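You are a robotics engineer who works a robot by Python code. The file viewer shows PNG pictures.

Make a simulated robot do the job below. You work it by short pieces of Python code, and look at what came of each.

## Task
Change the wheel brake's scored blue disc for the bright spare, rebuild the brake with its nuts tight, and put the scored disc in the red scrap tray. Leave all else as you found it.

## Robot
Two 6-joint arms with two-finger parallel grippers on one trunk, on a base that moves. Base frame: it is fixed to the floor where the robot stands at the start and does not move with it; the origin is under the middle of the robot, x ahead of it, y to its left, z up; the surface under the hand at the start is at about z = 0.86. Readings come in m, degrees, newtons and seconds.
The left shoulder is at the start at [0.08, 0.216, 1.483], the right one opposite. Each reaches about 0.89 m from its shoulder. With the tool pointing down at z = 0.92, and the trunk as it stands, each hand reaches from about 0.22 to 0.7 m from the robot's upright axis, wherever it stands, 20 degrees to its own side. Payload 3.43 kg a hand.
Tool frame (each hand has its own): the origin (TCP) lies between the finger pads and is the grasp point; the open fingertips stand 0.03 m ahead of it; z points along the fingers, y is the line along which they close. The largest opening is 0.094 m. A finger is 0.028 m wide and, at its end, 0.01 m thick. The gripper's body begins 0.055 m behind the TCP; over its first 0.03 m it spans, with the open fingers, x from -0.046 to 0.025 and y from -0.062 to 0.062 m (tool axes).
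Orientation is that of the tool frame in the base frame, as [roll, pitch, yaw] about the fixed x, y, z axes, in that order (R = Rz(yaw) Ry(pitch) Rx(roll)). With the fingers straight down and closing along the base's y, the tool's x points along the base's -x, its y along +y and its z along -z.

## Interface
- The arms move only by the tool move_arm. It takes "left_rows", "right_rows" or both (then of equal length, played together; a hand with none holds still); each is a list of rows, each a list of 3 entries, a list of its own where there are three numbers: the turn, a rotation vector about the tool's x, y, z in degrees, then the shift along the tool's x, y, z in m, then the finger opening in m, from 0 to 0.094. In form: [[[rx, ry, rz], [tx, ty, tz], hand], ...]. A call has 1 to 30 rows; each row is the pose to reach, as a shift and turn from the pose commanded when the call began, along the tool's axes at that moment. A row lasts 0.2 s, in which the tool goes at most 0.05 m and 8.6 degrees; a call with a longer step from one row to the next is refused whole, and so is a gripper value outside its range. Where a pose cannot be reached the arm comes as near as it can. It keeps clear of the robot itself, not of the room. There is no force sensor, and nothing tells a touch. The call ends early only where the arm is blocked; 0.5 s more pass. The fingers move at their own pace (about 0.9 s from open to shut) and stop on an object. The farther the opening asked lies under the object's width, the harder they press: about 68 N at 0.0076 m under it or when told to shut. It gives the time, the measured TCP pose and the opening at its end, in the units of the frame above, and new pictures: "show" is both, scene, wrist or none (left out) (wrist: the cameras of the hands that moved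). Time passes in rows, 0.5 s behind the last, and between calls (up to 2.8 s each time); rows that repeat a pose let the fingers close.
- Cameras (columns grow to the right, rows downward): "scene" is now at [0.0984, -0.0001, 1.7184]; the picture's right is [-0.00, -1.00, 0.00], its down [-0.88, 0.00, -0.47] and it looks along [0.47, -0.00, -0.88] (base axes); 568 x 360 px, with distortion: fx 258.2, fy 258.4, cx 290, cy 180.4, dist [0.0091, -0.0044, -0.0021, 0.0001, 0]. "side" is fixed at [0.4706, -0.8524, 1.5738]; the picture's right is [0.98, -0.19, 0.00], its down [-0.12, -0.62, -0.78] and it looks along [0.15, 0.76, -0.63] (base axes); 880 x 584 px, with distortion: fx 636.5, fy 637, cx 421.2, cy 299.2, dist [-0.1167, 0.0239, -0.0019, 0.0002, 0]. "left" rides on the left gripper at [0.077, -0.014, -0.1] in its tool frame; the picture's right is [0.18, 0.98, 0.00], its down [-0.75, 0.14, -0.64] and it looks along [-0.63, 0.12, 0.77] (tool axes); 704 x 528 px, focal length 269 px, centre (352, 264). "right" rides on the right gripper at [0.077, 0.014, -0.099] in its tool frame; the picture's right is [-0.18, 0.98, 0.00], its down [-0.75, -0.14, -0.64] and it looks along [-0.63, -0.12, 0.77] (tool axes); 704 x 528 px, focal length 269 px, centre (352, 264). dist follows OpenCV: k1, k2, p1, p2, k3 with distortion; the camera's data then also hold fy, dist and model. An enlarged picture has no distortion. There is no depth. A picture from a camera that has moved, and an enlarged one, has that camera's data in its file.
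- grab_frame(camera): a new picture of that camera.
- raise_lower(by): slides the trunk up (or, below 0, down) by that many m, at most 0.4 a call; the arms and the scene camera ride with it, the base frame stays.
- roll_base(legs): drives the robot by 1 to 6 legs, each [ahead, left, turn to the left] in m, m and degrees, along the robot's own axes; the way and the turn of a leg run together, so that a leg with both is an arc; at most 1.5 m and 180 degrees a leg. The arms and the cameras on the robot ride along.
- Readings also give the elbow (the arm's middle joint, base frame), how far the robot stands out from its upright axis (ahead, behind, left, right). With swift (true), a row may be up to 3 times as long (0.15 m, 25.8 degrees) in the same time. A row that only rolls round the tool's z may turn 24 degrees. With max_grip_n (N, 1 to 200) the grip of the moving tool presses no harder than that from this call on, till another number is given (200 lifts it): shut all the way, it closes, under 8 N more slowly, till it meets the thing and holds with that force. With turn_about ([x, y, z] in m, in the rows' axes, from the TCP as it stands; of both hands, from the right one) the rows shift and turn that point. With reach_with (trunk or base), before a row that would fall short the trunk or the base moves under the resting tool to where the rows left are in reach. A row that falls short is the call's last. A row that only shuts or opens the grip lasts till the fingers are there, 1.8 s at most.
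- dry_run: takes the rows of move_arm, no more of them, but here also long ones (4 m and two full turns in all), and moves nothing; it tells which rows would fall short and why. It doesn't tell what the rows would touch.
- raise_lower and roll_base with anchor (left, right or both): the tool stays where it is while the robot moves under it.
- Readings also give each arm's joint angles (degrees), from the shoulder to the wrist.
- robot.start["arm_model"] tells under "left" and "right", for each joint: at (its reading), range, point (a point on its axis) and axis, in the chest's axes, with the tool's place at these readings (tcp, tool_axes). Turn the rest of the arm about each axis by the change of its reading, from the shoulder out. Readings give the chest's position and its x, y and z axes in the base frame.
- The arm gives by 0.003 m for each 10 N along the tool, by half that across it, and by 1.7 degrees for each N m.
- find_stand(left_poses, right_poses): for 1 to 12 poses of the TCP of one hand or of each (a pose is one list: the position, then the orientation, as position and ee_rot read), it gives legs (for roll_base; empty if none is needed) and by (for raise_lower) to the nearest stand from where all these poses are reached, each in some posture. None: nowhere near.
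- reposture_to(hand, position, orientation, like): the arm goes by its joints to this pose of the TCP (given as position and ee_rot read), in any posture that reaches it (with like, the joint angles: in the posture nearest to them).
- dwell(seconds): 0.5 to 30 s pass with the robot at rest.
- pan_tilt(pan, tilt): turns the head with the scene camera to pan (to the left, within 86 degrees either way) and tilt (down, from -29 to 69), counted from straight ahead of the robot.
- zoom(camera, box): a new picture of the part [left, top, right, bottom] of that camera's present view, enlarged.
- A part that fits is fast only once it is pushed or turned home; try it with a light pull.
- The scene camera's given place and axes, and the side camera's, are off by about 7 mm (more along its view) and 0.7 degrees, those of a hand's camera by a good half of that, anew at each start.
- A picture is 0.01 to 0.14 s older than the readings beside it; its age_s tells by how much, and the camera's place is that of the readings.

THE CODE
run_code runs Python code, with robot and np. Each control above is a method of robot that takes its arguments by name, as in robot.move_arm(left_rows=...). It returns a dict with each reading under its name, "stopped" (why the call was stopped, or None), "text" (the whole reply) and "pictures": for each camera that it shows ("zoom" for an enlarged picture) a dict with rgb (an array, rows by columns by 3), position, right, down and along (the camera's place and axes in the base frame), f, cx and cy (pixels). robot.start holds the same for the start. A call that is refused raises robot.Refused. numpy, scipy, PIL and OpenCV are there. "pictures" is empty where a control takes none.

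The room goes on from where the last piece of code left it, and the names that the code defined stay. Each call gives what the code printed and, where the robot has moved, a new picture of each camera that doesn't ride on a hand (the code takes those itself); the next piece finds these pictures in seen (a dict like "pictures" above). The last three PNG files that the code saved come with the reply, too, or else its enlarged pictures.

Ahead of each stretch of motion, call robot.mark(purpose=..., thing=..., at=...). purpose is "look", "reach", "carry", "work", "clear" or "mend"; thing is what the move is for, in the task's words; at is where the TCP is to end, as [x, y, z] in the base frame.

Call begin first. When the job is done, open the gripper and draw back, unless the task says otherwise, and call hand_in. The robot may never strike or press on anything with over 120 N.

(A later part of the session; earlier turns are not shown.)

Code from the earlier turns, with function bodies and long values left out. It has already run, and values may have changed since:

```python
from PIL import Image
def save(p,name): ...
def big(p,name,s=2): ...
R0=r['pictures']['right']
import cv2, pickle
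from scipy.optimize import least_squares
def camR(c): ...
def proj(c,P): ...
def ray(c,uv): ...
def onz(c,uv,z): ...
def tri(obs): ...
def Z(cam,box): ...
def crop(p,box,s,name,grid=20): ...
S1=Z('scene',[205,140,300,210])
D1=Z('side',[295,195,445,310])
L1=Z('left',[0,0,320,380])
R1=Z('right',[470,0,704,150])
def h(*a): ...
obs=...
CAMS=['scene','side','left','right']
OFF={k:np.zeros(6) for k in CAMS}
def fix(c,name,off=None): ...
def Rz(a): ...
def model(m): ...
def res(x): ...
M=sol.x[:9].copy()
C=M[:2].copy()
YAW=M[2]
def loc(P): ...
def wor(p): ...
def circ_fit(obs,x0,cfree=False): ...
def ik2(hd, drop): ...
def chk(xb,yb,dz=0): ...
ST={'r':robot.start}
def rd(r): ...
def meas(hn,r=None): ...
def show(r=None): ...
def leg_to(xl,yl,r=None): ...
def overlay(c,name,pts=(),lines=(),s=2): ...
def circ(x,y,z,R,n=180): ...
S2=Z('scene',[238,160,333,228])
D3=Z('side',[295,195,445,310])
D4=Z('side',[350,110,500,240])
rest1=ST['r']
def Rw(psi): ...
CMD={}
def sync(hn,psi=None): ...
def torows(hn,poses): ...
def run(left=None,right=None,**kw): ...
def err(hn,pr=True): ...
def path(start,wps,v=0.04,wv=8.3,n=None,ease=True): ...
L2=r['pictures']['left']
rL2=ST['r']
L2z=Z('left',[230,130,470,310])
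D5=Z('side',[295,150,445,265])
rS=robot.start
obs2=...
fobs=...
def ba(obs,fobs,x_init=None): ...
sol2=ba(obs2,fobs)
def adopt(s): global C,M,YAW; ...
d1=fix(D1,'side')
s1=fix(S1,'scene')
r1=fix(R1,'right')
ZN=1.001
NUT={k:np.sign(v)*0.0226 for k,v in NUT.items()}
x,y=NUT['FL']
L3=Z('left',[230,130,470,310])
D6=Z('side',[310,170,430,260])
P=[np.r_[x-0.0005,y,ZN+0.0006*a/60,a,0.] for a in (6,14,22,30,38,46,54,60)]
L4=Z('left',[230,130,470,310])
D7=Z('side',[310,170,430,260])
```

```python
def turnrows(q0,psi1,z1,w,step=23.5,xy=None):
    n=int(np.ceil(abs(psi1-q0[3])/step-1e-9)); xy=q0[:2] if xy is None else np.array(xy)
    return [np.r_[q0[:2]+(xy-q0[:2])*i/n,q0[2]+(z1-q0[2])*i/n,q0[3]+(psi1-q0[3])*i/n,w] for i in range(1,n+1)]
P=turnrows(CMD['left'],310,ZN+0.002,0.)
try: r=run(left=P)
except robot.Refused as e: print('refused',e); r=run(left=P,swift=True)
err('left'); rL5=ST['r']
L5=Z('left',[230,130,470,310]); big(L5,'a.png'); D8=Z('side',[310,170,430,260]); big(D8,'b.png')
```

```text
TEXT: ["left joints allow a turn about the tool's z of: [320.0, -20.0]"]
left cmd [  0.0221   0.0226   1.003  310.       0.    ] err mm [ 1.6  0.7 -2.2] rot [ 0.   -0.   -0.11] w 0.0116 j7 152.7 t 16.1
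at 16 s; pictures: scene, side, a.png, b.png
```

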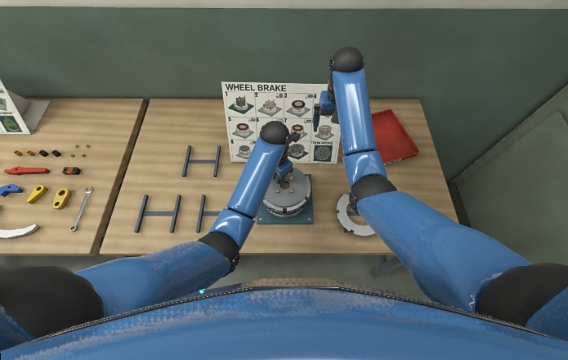

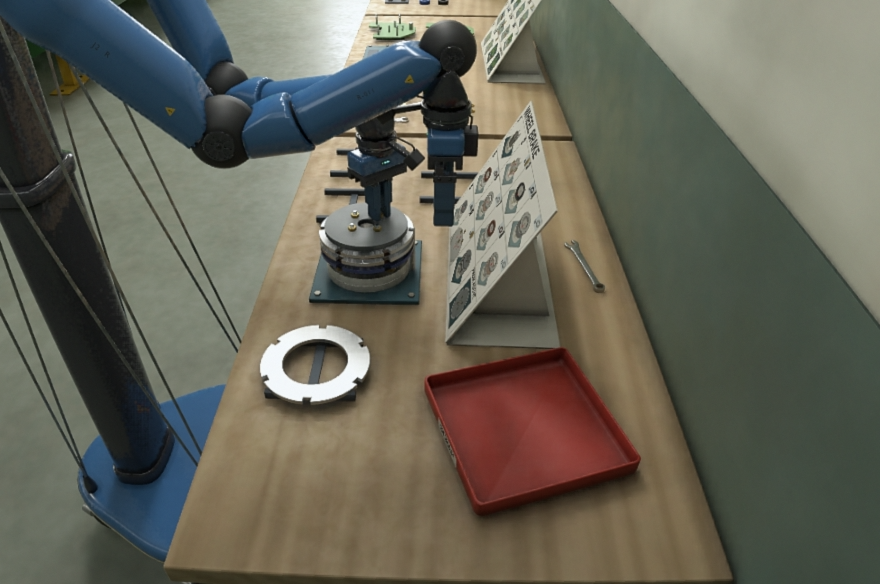

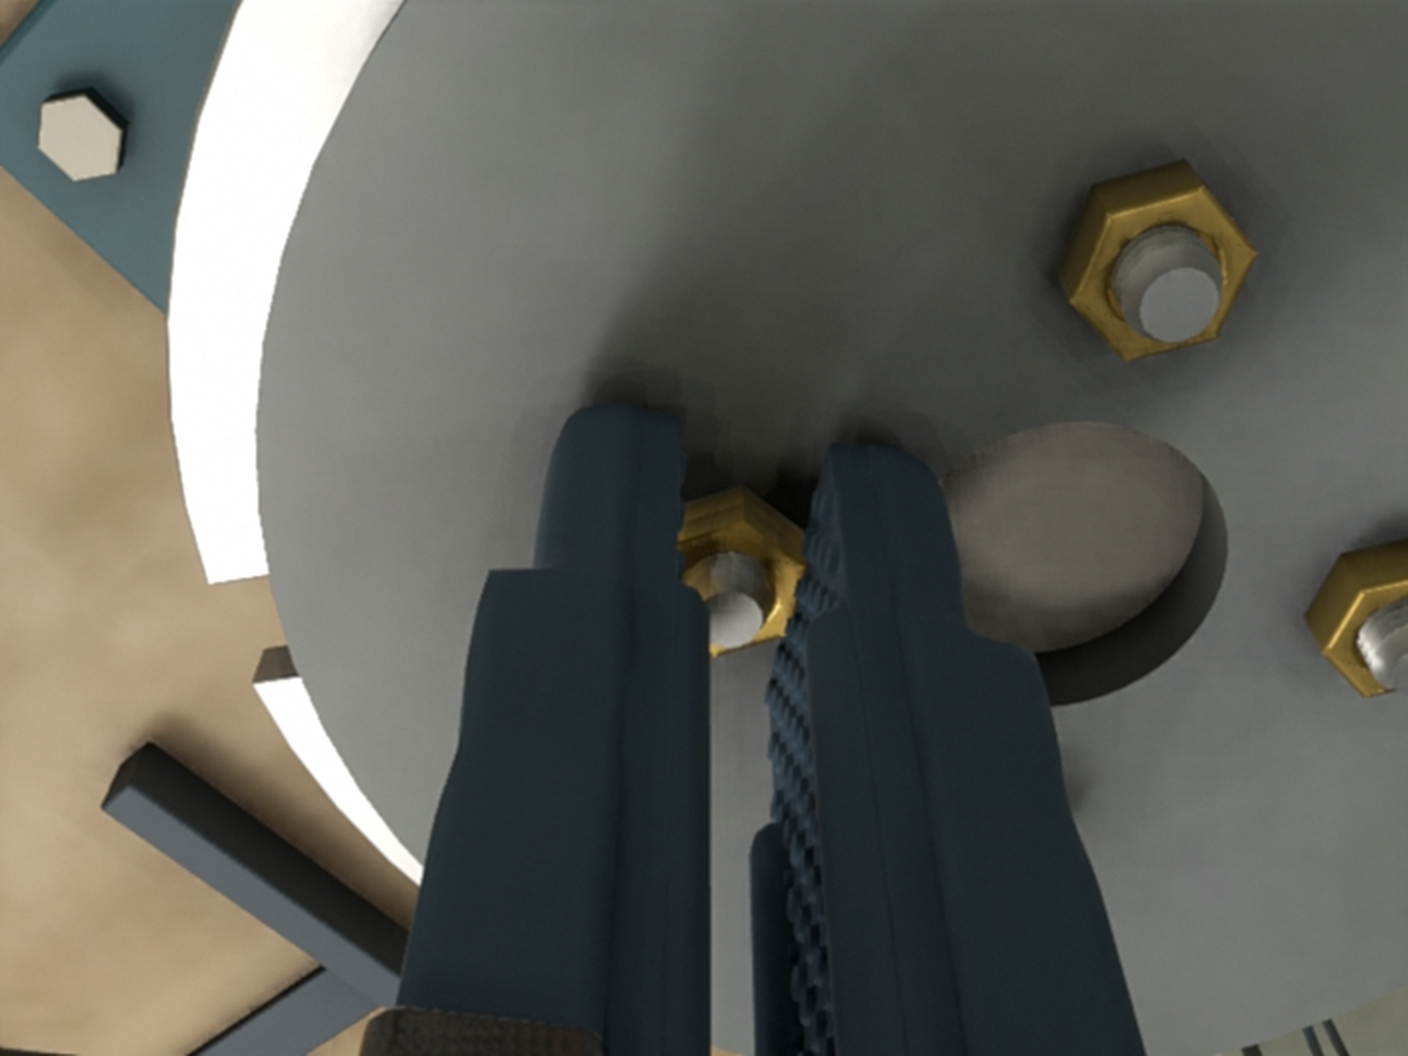

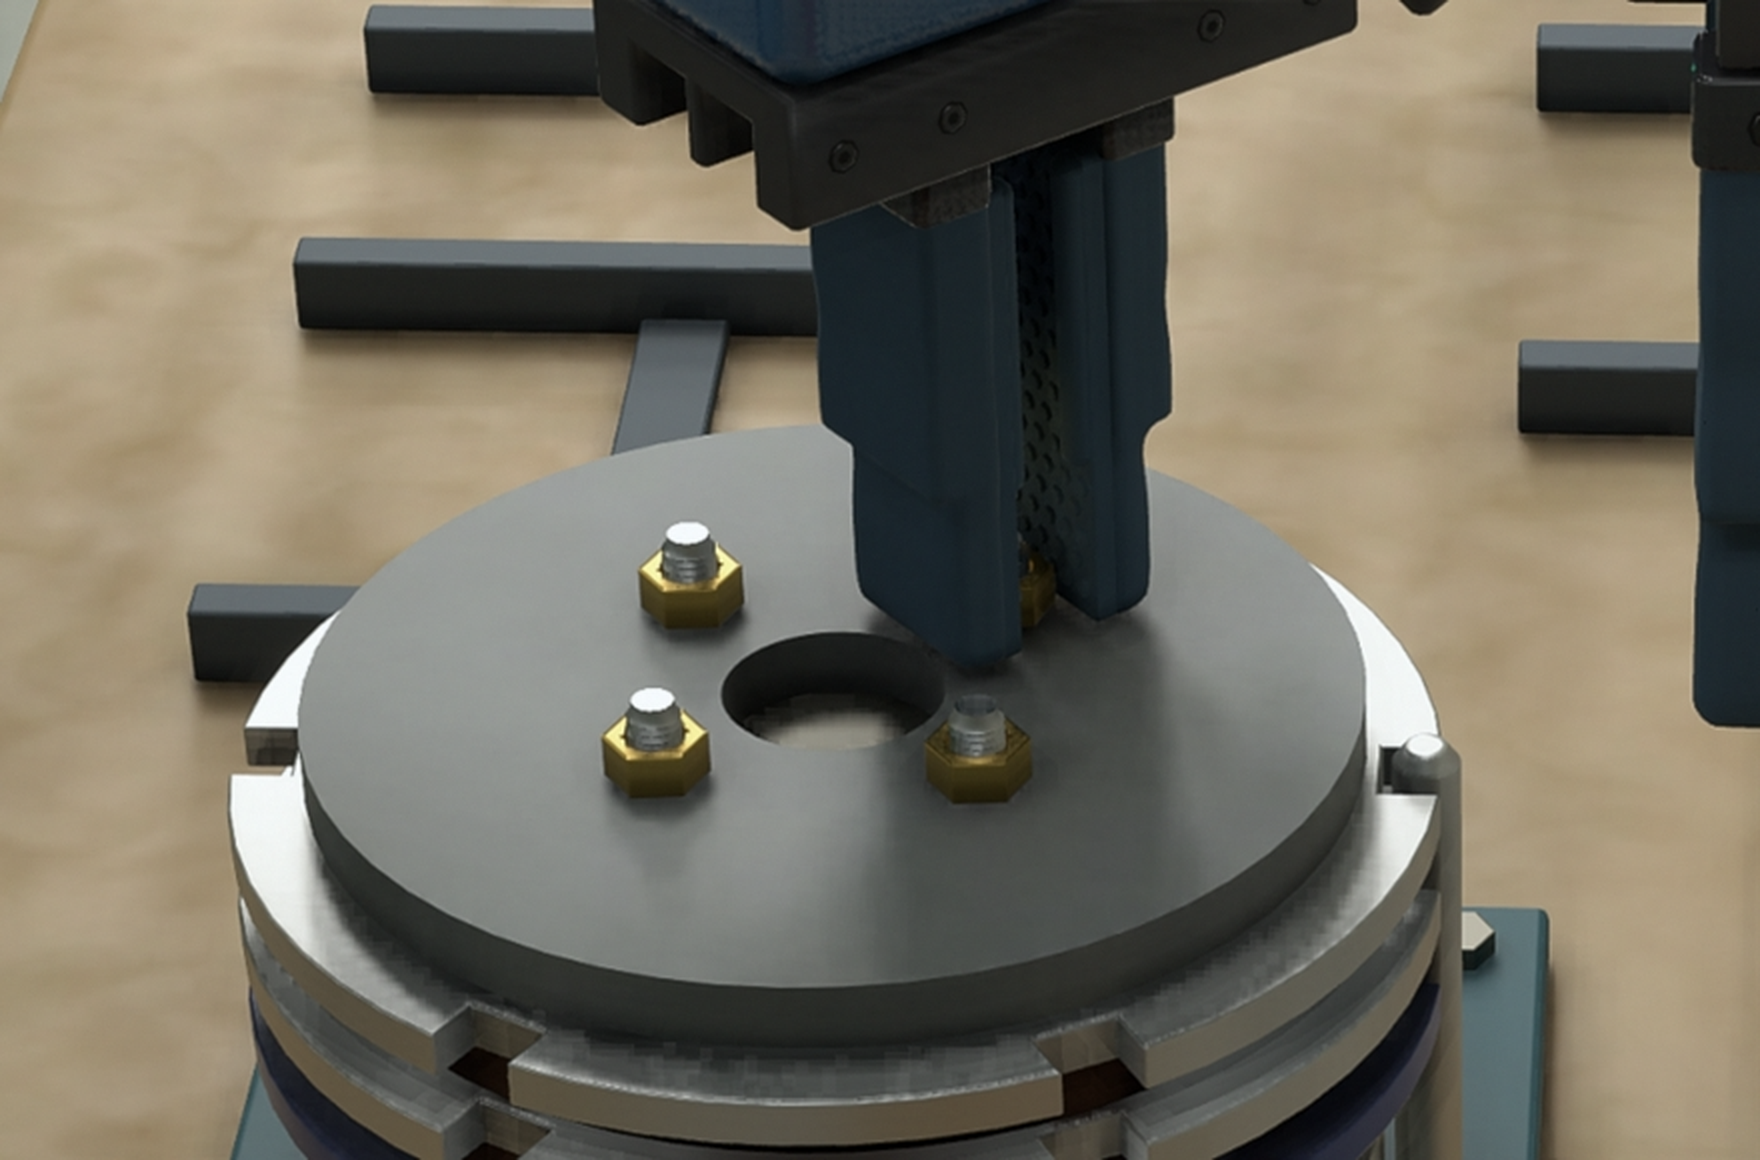

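```python
PITCH=0.00125
WO=0.023
def regrip_rows(q,psi0,z0,xy=None,wc=0.):
    q=q.copy(); q[4]=WO
    P=[q]+turnrows(q,psi0,z0,WO,xy=xy); c=P[-1].copy(); c[4]=wc
    return P+[c]
turned={'FL':310.}
def unscrew_stroke(nm,xy,psi0,zseat,pull=0.002):
    z0=zseat+PITCH*turned[nm]/360
    P=regrip_rows(CMD['left'],psi0,z0,xy); P+=turnrows(P[-1],psi0+300,z0+PITCH*300/360+pull,0.)
    r=run_q(P); turned[nm]+=300; e,rv=err('left'); return e
def run_q(P,**kw):
    import io,contextlib
    buf=io.StringIO()
    with contextlib.redirect_stdout(buf): r=run(left=P,**kw)
    for l in buf.getvalue().split('\n'):
        if l and not (l.startswith('TEXT') and l.count("', '")==0 and l.count('", ')==0 and 'joints allow' in l): print(l)
    return r
ims=[]
for i in range(2):
    e=unscrew_stroke('FL',[.0226,.0226],10,1.0015)
    ims.append(Z('left',[290,190,430,295])['rgb'])
    if e[2]>-2.2: break
Image.fromarray(np.hstack(ims)).save('a.png')
```

```text
left cmd [  0.0226   0.0226   1.0056 310.       0.    ] err mm [ 1.2  1.9 -2.6] rot [ 0.15  0.13 -0.21] w 0.0116 j7 152.5 t 23.3
left cmd [  0.0226   0.0226   1.0067 310.       0.    ] err mm [-0.5  1.4 -1.5] rot [0.15 0.13 0.09] w 0.0116 j7 152.8 t 30.6
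at 31 s; pictures: scene, side, a.png
```

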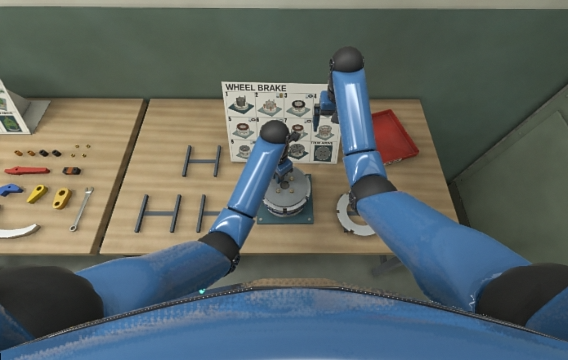

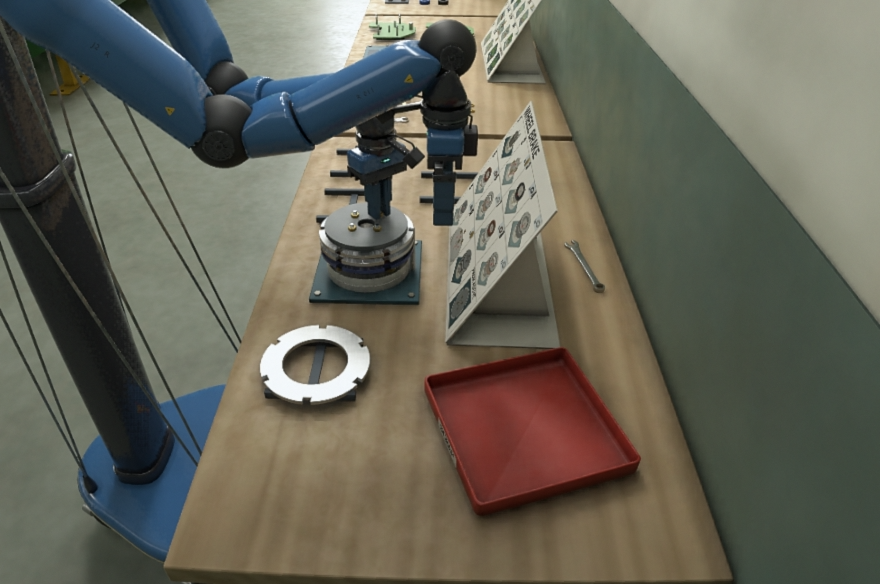

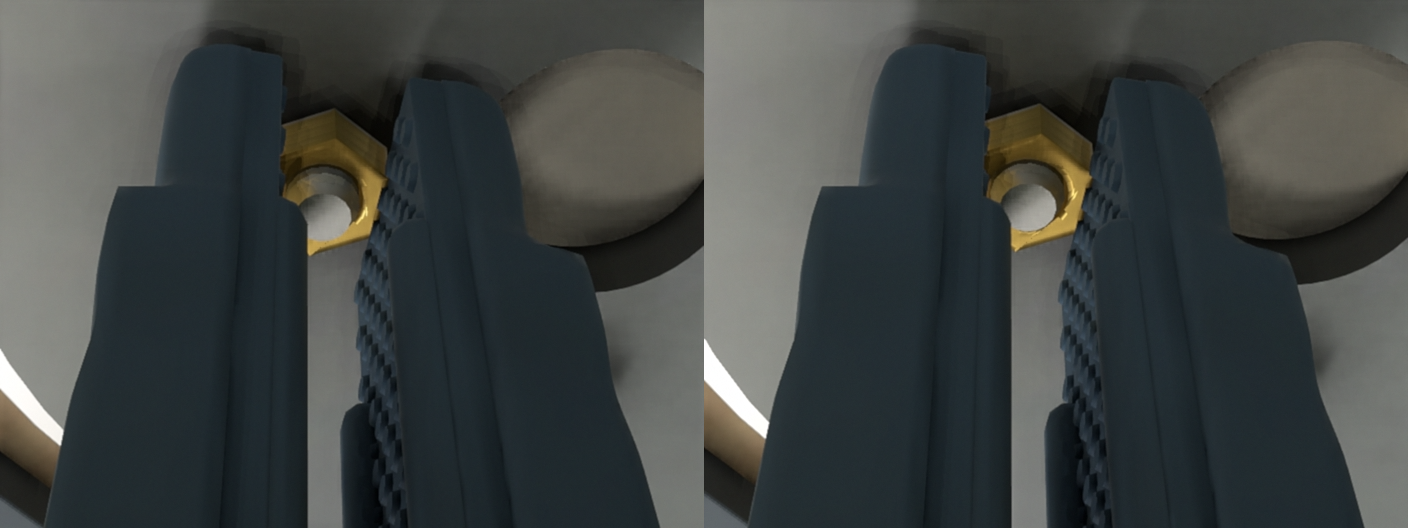

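```python
e=unscrew_stroke('FL',[.0226,.0226],10,1.0012); ims.append(Z('left',[290,190,430,295])['rgb'])
Image.fromarray(np.hstack(ims[-2:])).save('a.png'); save(Z('side',[340,185,420,240]),'b.png')
```

```text
left cmd [  0.0226   0.0226   1.0074 310.       0.    ] err mm [-0.2  1.1 -2.2] rot [0.15 0.13 0.19] w 0.0116 j7 152.9 t 38.0
at 38 s; pictures: scene, side, a.png, b.png
```

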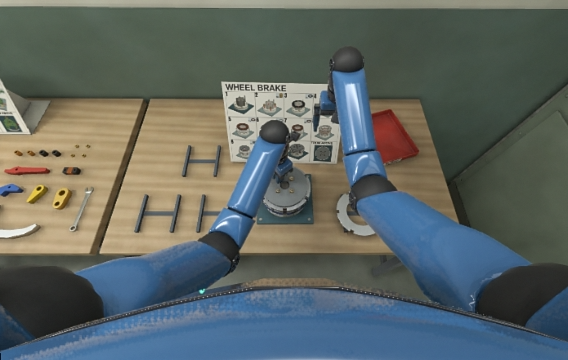

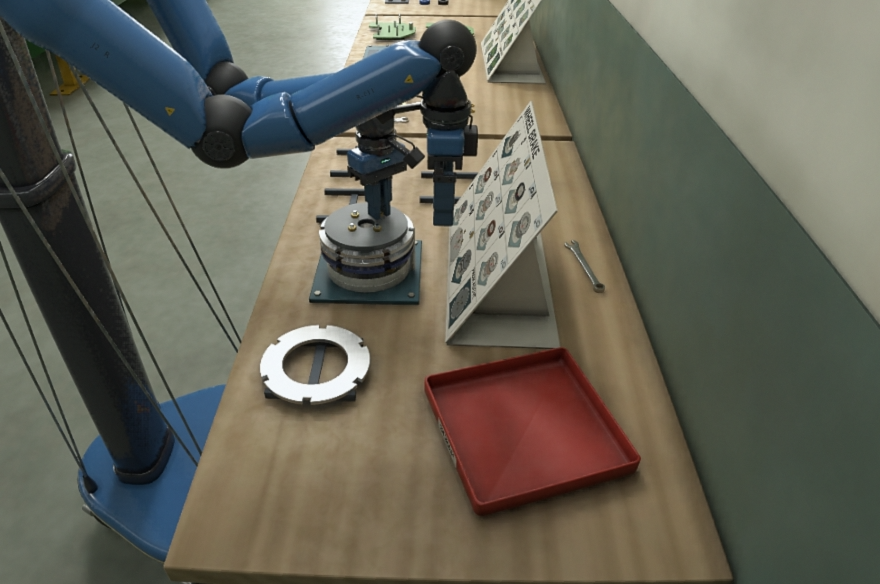

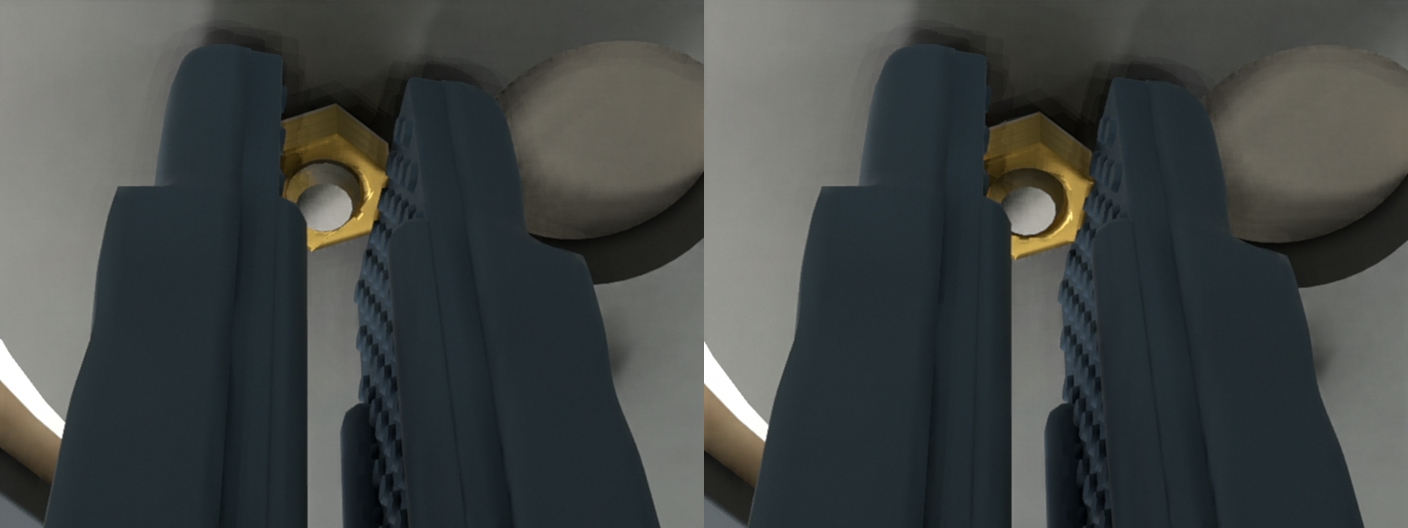

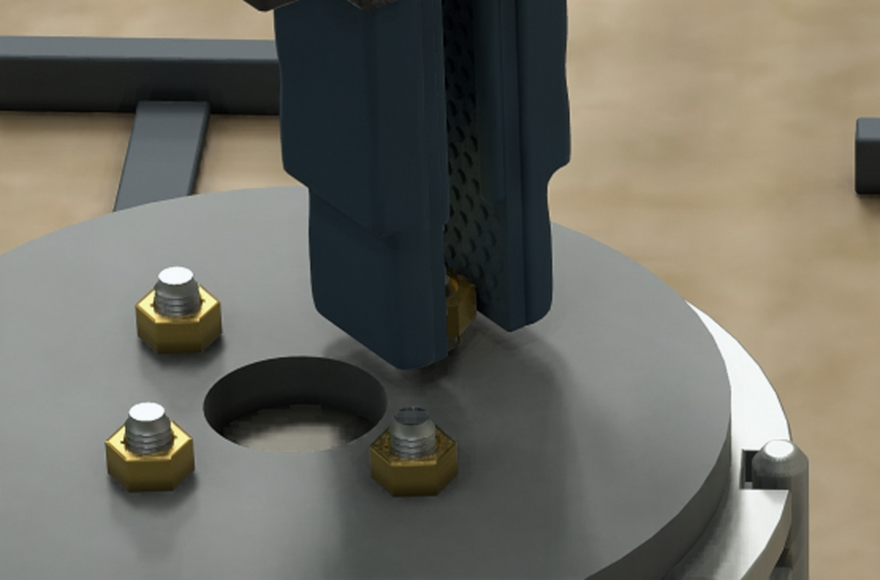

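```python
def nut_apex(im):
    a=im.astype(float); g=(a[...,0]-a[...,2])/(a.sum(2)+30)
    m=(g>0.10)[:,300:372]; ys=[]
    for c in range(m.shape[1]):
        k=np.where(np.convolve(m[:,c],np.ones(5),'valid')>=5)[0]
        if len(k): ys.append(k[0])
    return float(np.mean(ys))
def hole_y(im):
    a=cv2.GaussianBlur(im.astype(np.float32).mean(2),(0,0),1.5); col=a[:,600:640].mean(1); d=np.diff(col)
    k=np.argmax(d[255:330])+255 ; k2=np.argmin(d[190:280])+190
    return float(k),float(k2)
for im in ims: print(nut_apex(im),hole_y(im))
for i in range(3):
    e=unscrew_stroke('FL',[.0226,.0226],10,1.0015); ims.append(Z('left',[290,190,430,295])['rgb'])
    d=[nut_apex(q)-np.mean(hole_y(q)) for q in ims[-2:]]; print(turned,nut_apex(ims[-1]),hole_y(ims[-1]),'rise px',d[1]-d[0])
    if d[1]-d[0]>9 or d[1]-d[0]<2: break
Image.fromarray(np.hstack(ims[-2:])).save('a.png'); save(Z('side',[340,185,420,240]),'b.png')
```

```text
120.16666666666667 (289.0, 199.0)
115.375 (281.0, 191.0)
123.59722222222223 (284.0, 199.0)
left cmd [  0.0226   0.0226   1.0087 310.       0.    ] err mm [-0.5  1.  -0.1] rot [ 0.01  0.14 -0.01] w 0.0116 j7 152.6 t 45.2
{'FL': 1510.0} 112.34722222222223 (265.0, 202.0) rise px -3.25
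at 45 s; pictures: scene, side, a.png, b.png
```

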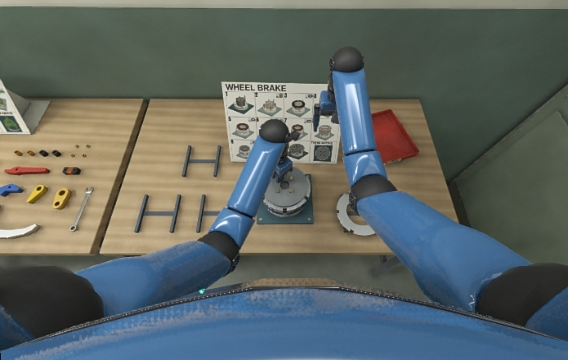

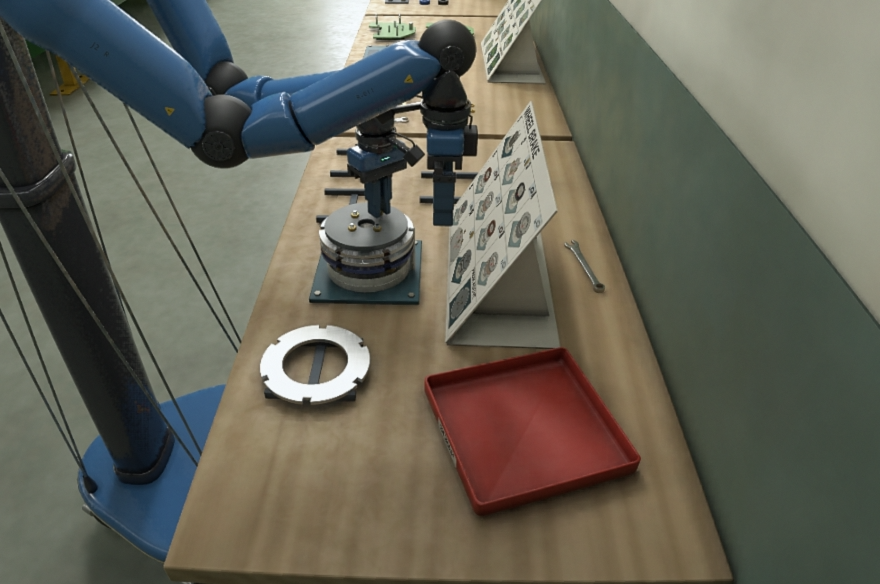

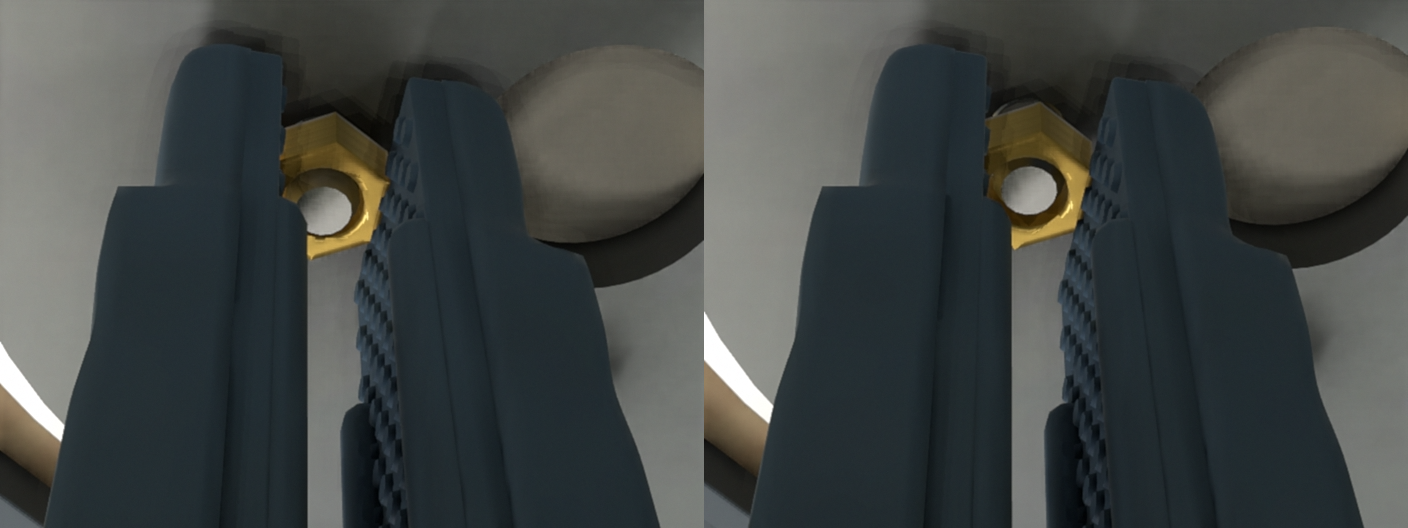

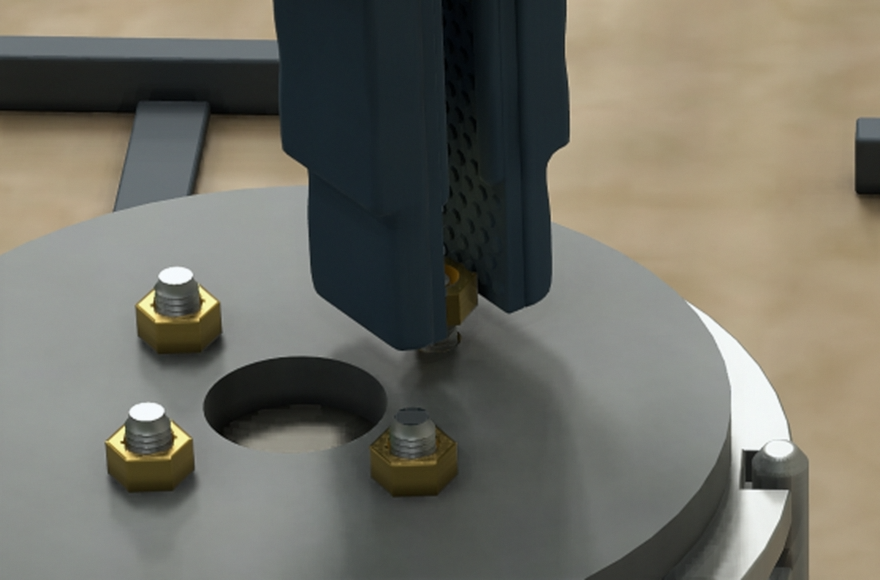

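```python
robot.mark(purpose='carry',thing='first nut',at=wor([-.15,.09,.892])[0].tolist())
q=CMD['left'].copy()
P=[q+[0,0,dz,0,0] for dz in (.002,.005)]
run_q(P); err('left'); ims.append(Z('left',[290,190,430,295])['rgb'])
Image.fromarray(np.hstack(ims[-2:])).save('a.png'); save(Z('side',[340,185,420,240]),'b.png')
```

```text
left cmd [  0.0226   0.0226   1.0137 310.       0.    ] err mm [-1.5  1.  -0. ] rot [-0.06  0.08 -0.11] w 0.0116 j7 152.7 t 46.1
at 46 s; pictures: scene, side, a.png, b.png
```

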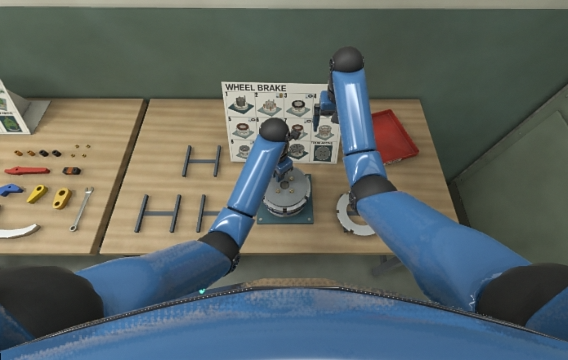

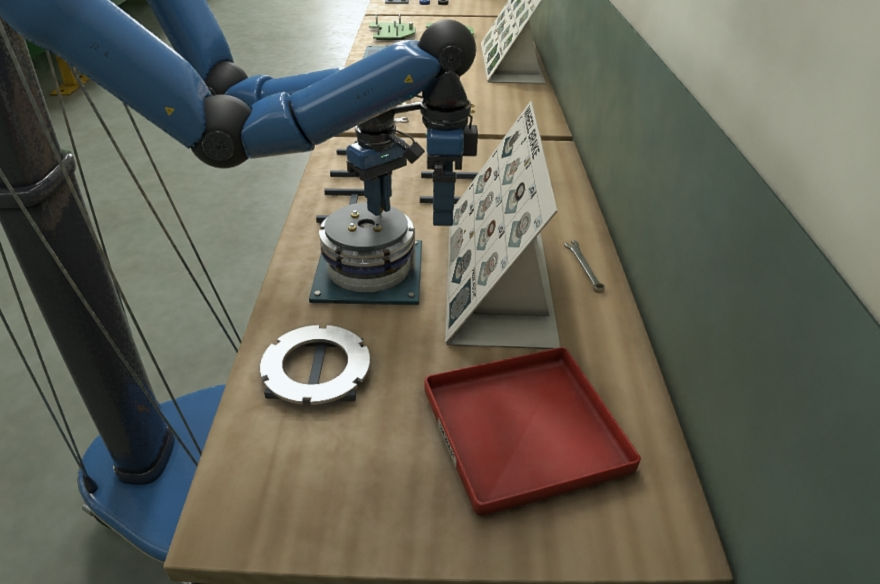

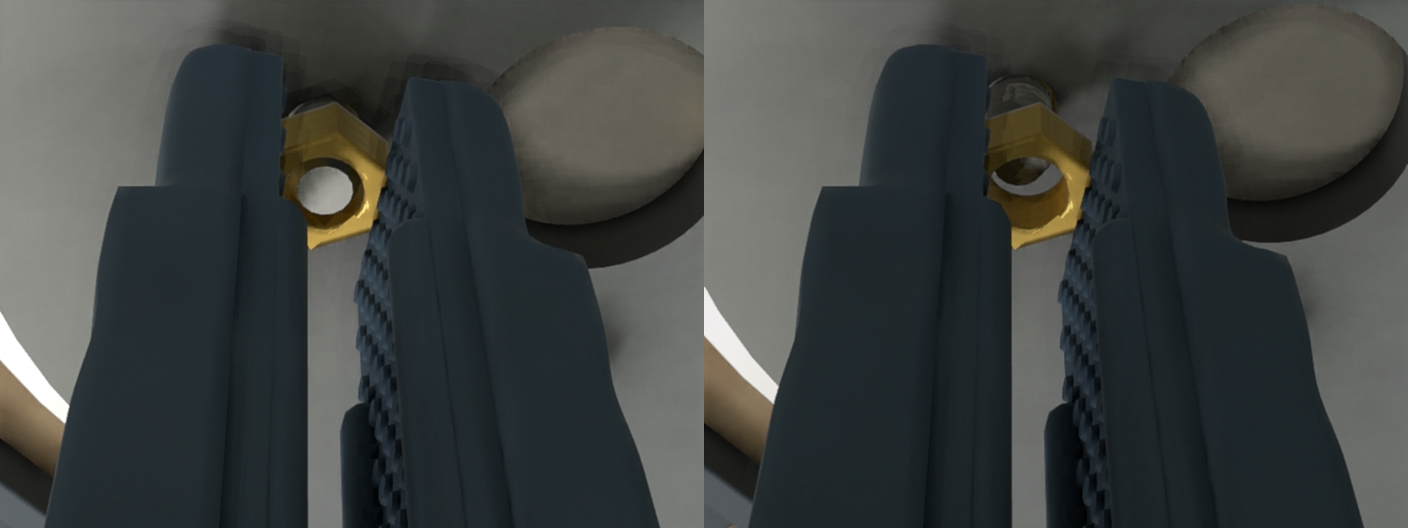

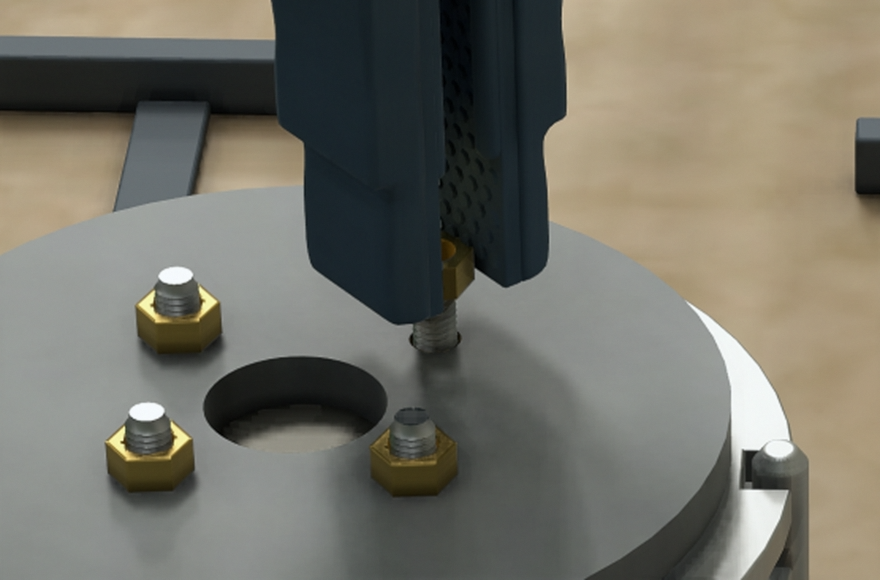

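```python
def in_tool(c,hn,rr=None):
    p,R=meas(hn,rr); c=fix(c,hn); c2=dict(c); c2['position']=R.T@(c['position']-p)
    for k in('right','down','along'): c2[k]=R.T@c[k]
    return c2
zz=Z('left',[290,190,430,295]); NZ=in_tool(zz,'left'); print({k:v for k,v in NZ.items() if k!='rgb'})
def hexpts(x,y,z,a=0): return np.array([[x+.0075*np.cos(t),y+.0075*np.sin(t),z] for t in np.radians(a+np.arange(6)*60)])
for zb in (0.030,0.032,0.034): print(zb,proj(NZ,hexpts(0,0,zb)[0])[0],proj(NZ,hexpts(0,0,zb-.0065)[[0,3]]).round(1).tolist())
print(proj(NZ,[[.0136,-.0068,.0289],[.0136,.0068,.0289]]))
d1=fix(D1,'side')
for z in (0.859,0.861): print(z,loc(onz(d1,[h(270,1087),h(1376,1107)],z)))
for z in (0.869,0.871): print(z,loc(onz(d1,[h(266,1047),h(1378,1068),h(1404,462)],z)))
```

```text
{'position': array([ 0.0765, -0.0153, -0.0977]), 'right': array([ 0.179 ,  0.9838, -0.0035]), 'down': array([-0.7576,  0.1355, -0.6384]), 'along': array([-0.6277,  0.1169,  0.7697]), 'f': 1354.8, 'cx': 311.8, 'cy': 372.1, 'age_s': 0.031}
0.03 [332.7194 115.4175] [[333.7, 146.8], [307.7, 265.3]]
0.032 [332.4308 106.2057] [[333.4, 136.9], [307.7, 254.8]]
0.034 [332.1484  97.1876] [[333.1, 127.2], [307.7, 244.6]]
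[[278.5826  57.6726]
 [408.9245  79.1595]]
0.859 [[-0.1    -0.096   0.859 ]
 [ 0.0994 -0.0956  0.859 ]]
0.861 [[-0.0994 -0.0985  0.861 ]
 [ 0.0995 -0.0981  0.861 ]]
0.869 [[-0.0995 -0.097   0.869 ]
 [ 0.0998 -0.0969  0.869 ]
 [ 0.0992  0.1004  0.869 ]]
0.871 [[-0.0989 -0.0995  0.871 ]
 [ 0.0999 -0.0994  0.871 ]
 [ 0.0993  0.0973  0.871 ]]
at 46 s; pictures: 065_zoom.png
```

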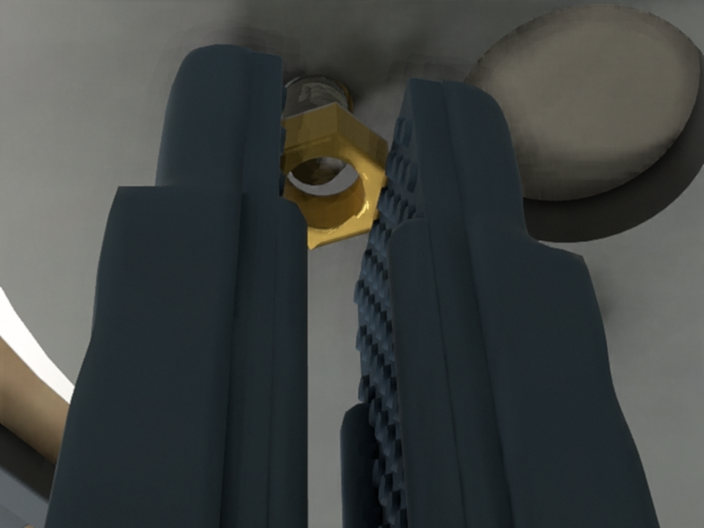

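```python
SPOT={'FL':np.array([.10,.21]),'NL':np.array([.05,.21]),'FR':np.array([.10,.16]),'NR':np.array([.05,.16])}
def carry_nut_out(nm,zt):
    q=CMD['left'].copy(); sx,sy=SPOT[nm]
    robot.mark(purpose='carry',thing='nut, to the bench',at=wor([sx,sy,zt])[0].tolist())
    P=path(q,[[q[0],q[1],1.024,q[3]-4,0],[0.5*(q[0]+sx),0.105,1.02,250,0],[sx,sy,0.96,200,0],[sx,sy,zt+.008,180,0]],v=0.03)
    P+=[np.r_[sx,sy,zt+.003,180,0],np.r_[sx,sy,zt,180,0]]
    print(len(P)); run_q(P); err('left')
carry_nut_out('FL',0.893)
save(Z('left',[290,190,430,295]),'a.png'); save(Z('side',[370,170,470,260]),'b.png')
```

```text
19
left cmd [  0.1     0.21    0.893 180.      0.   ] err mm [0.8 0.9 1.3] rot [ 0.1  -0.3   0.19] w 0.0119 j7 -0.5 t 50.1
at 50 s; pictures: scene, side, a.png, b.png
```

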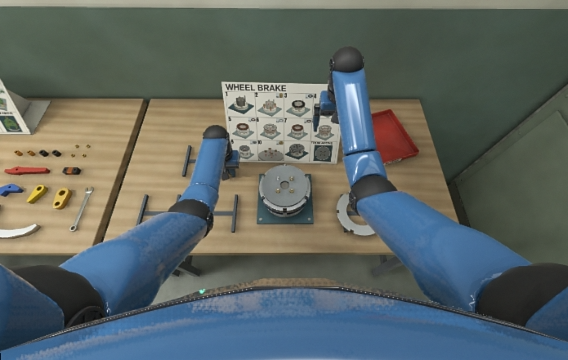

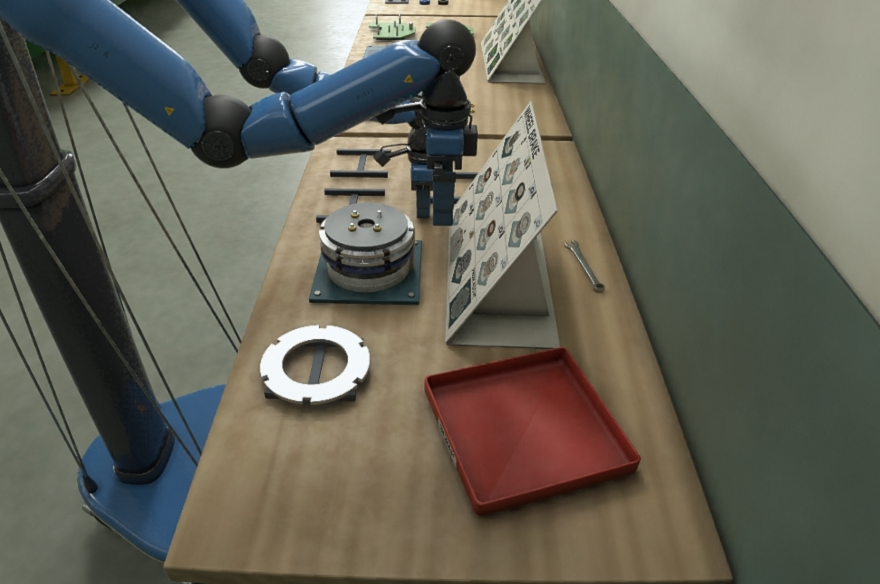

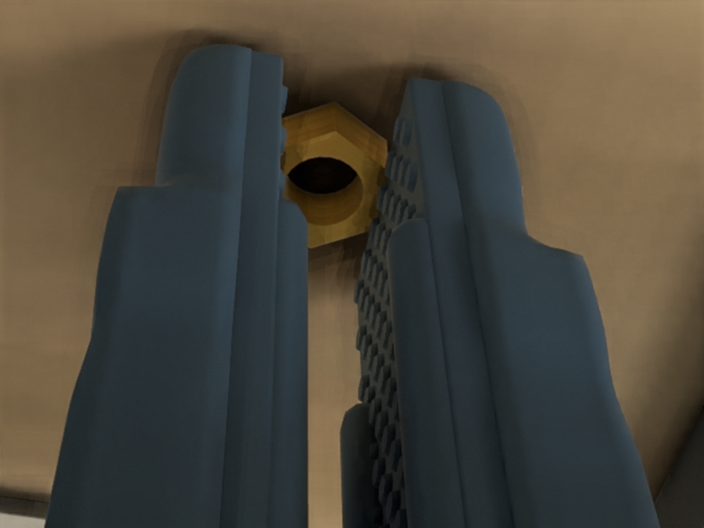

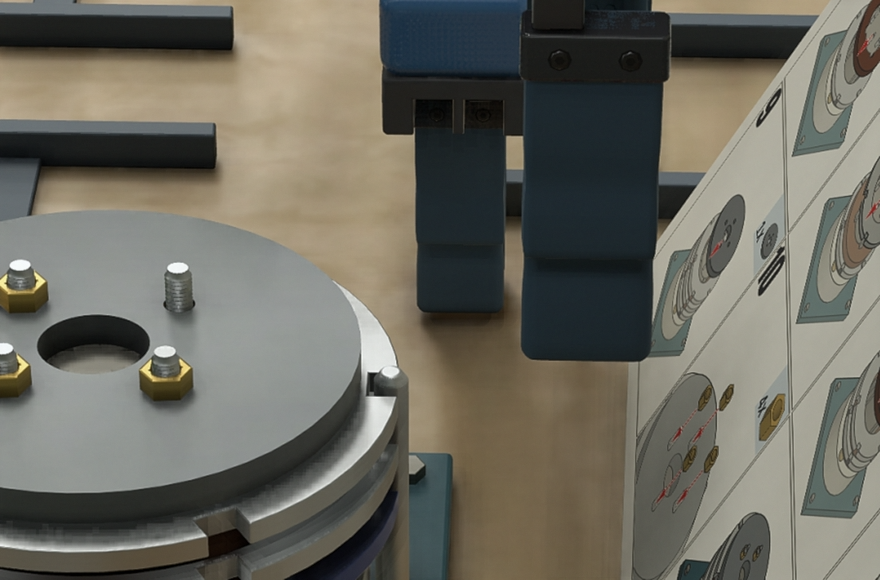

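```python
def goto_nut(nm):
    q=CMD['left'].copy(); q[4]=WO; x,y=NUT[nm]
    robot.mark(purpose='reach',thing='next nut',at=wor([x,y,1.0012])[0].tolist())
    P=[q]+path(q,[[q[0],q[1],q[2]+.015,174,WO],[q[0]-.01,q[1]-.015,0.985,135,WO],[.5*(q[0]+x),.10,1.024,85,WO],[x,y,1.022,8,WO],[x,y,1.012,0,WO]],v=0.035)
    P+=[np.r_[x,y,1.005,0,WO],np.r_[x,y,1.0012,0,WO]]
    print(len(P)); run_q(P); err('left')
goto_nut('NR')
z=Z('left',[290,190,430,295]); save(z,'a.png'); print(proj(NZ,hexpts(0,0,0.0312)[0]),proj(NZ,[0,0,0.019])); save(Z('side',[320,185,420,255]),'b.png')
```

```text
26
left cmd [-0.0226 -0.0226  1.0012  0.      0.023 ] err mm [ 1.1 -1.3  0.9] rot [0.1  0.   0.09] w 0.0226 j7 -149.5 t 56.0
[[332.5455 109.8668]] [[320.6352 231.8047]]
at 56 s; pictures: scene, side, a.png, b.png
```

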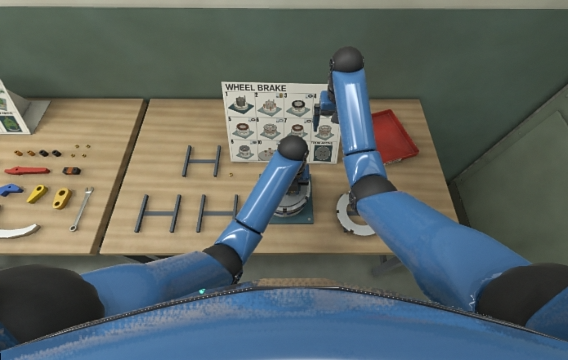

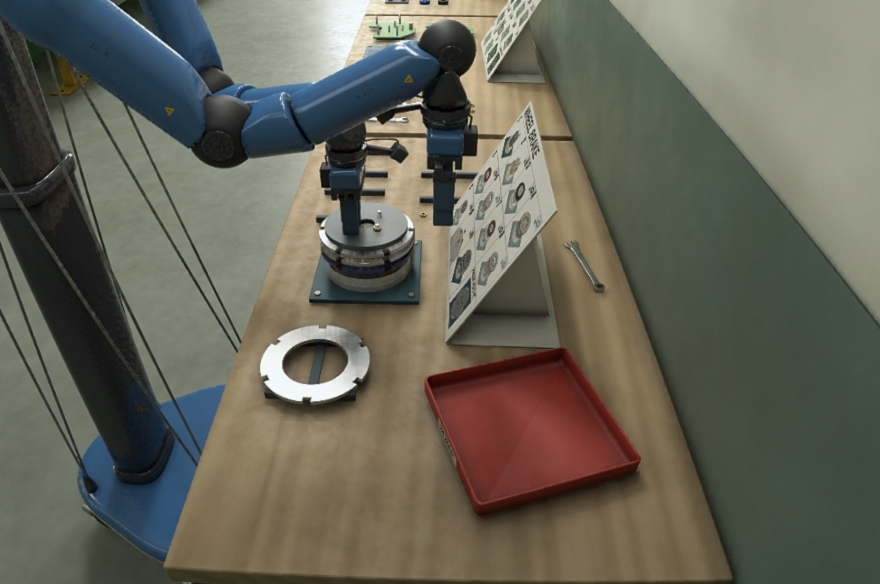

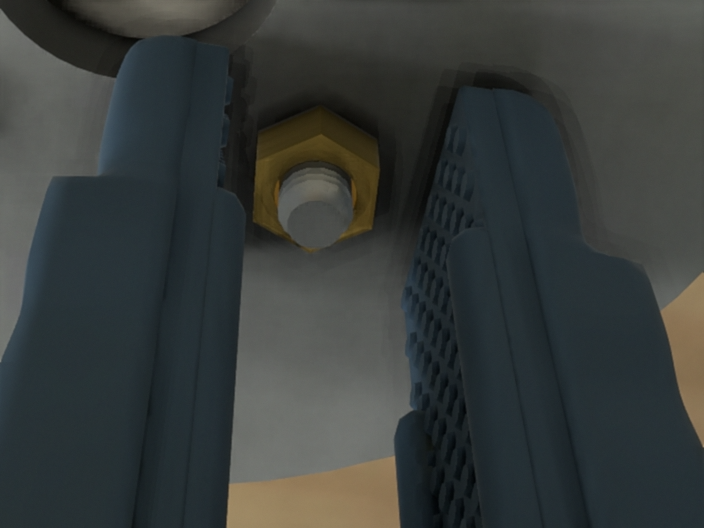

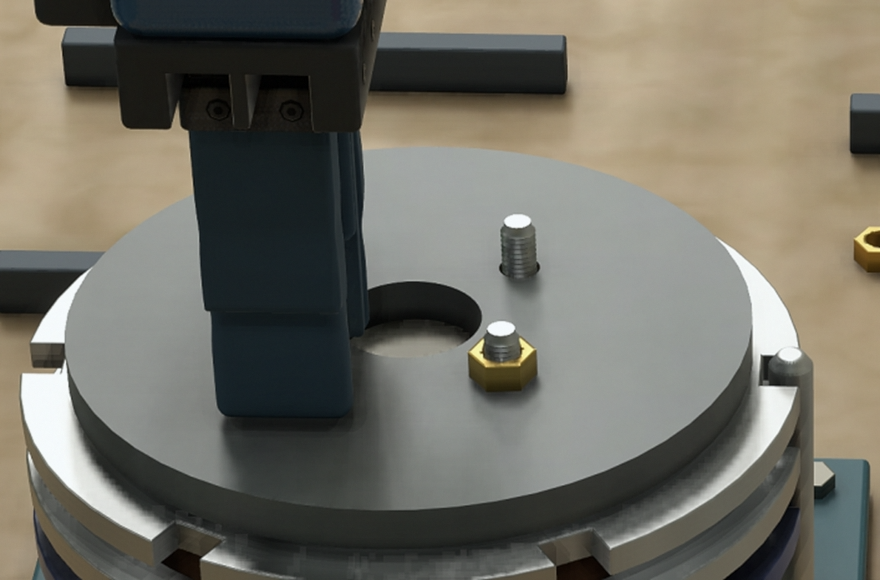

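```python
def unscrew_all(nm,xy,zs=1.0008):
    robot.mark(purpose='work',thing='nut (unscrew)',at=wor([xy[0],xy[1],1.008])[0].tolist())
    q=CMD['left'].copy(); q[4]=0; q1=np.r_[xy,zs+.0001,8,0]; q2=np.r_[xy,zs+.0002,20,0]
    run_q([q,q1,q2]+turnrows(q2,310,zs+.0016,0.)); turned[nm]=310.; err('left')
    ims=[Z('left',[290,190,430,295])['rgb']]
    for i in range(4):
        unscrew_stroke(nm,xy,10,zs,pull=0.002 if i==3 else 0.0005); ims.append(Z('left',[290,190,430,295])['rgb'])
    Image.fromarray(np.hstack([q[:330,200:480] for q in ims])).save('a.png'); save(Z('side',[335,195,415,250]),'b.png')
    print([round(nut_apex(q)) for q in ims])
unscrew_all('NR',[-.0226,-.0221])
```

```text
left cmd [ -0.0226  -0.0221   1.0024 310.       0.    ] err mm [ 1.5 -1.2  0. ] rot [-0.09 -0.21  0.19] w 0.0119 j7 160.5 t 60.1
left cmd [ -0.0226  -0.0221   1.0034 310.       0.    ] err mm [ 0.1 -0.8 -0.1] rot [-0.13  0.15  0.09] w 0.0119 j7 160.3 t 67.6
left cmd [ -0.0226  -0.0221   1.0045 310.       0.    ] err mm [-0.4 -0.4 -1.7] rot [-0.09 -0.21  0.19] w 0.0119 j7 160.5 t 74.7
left cmd [ -0.0226  -0.0221   1.0055 310.       0.    ] err mm [ 0.6 -0.2 -1.8] rot [ 0.15  0.13 -0.11] w 0.0119 j7 160.2 t 81.9
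left cmd [ -0.0226  -0.0221   1.008  310.       0.    ] err mm [-0.7  0.3 -1.1] rot [-0.15 -0.13  0.09] w 0.0119 j7 160.5 t 89.2
[126, 124, 128, 119, 117]
at 89 s; pictures: scene, side, a.png, b.png
```

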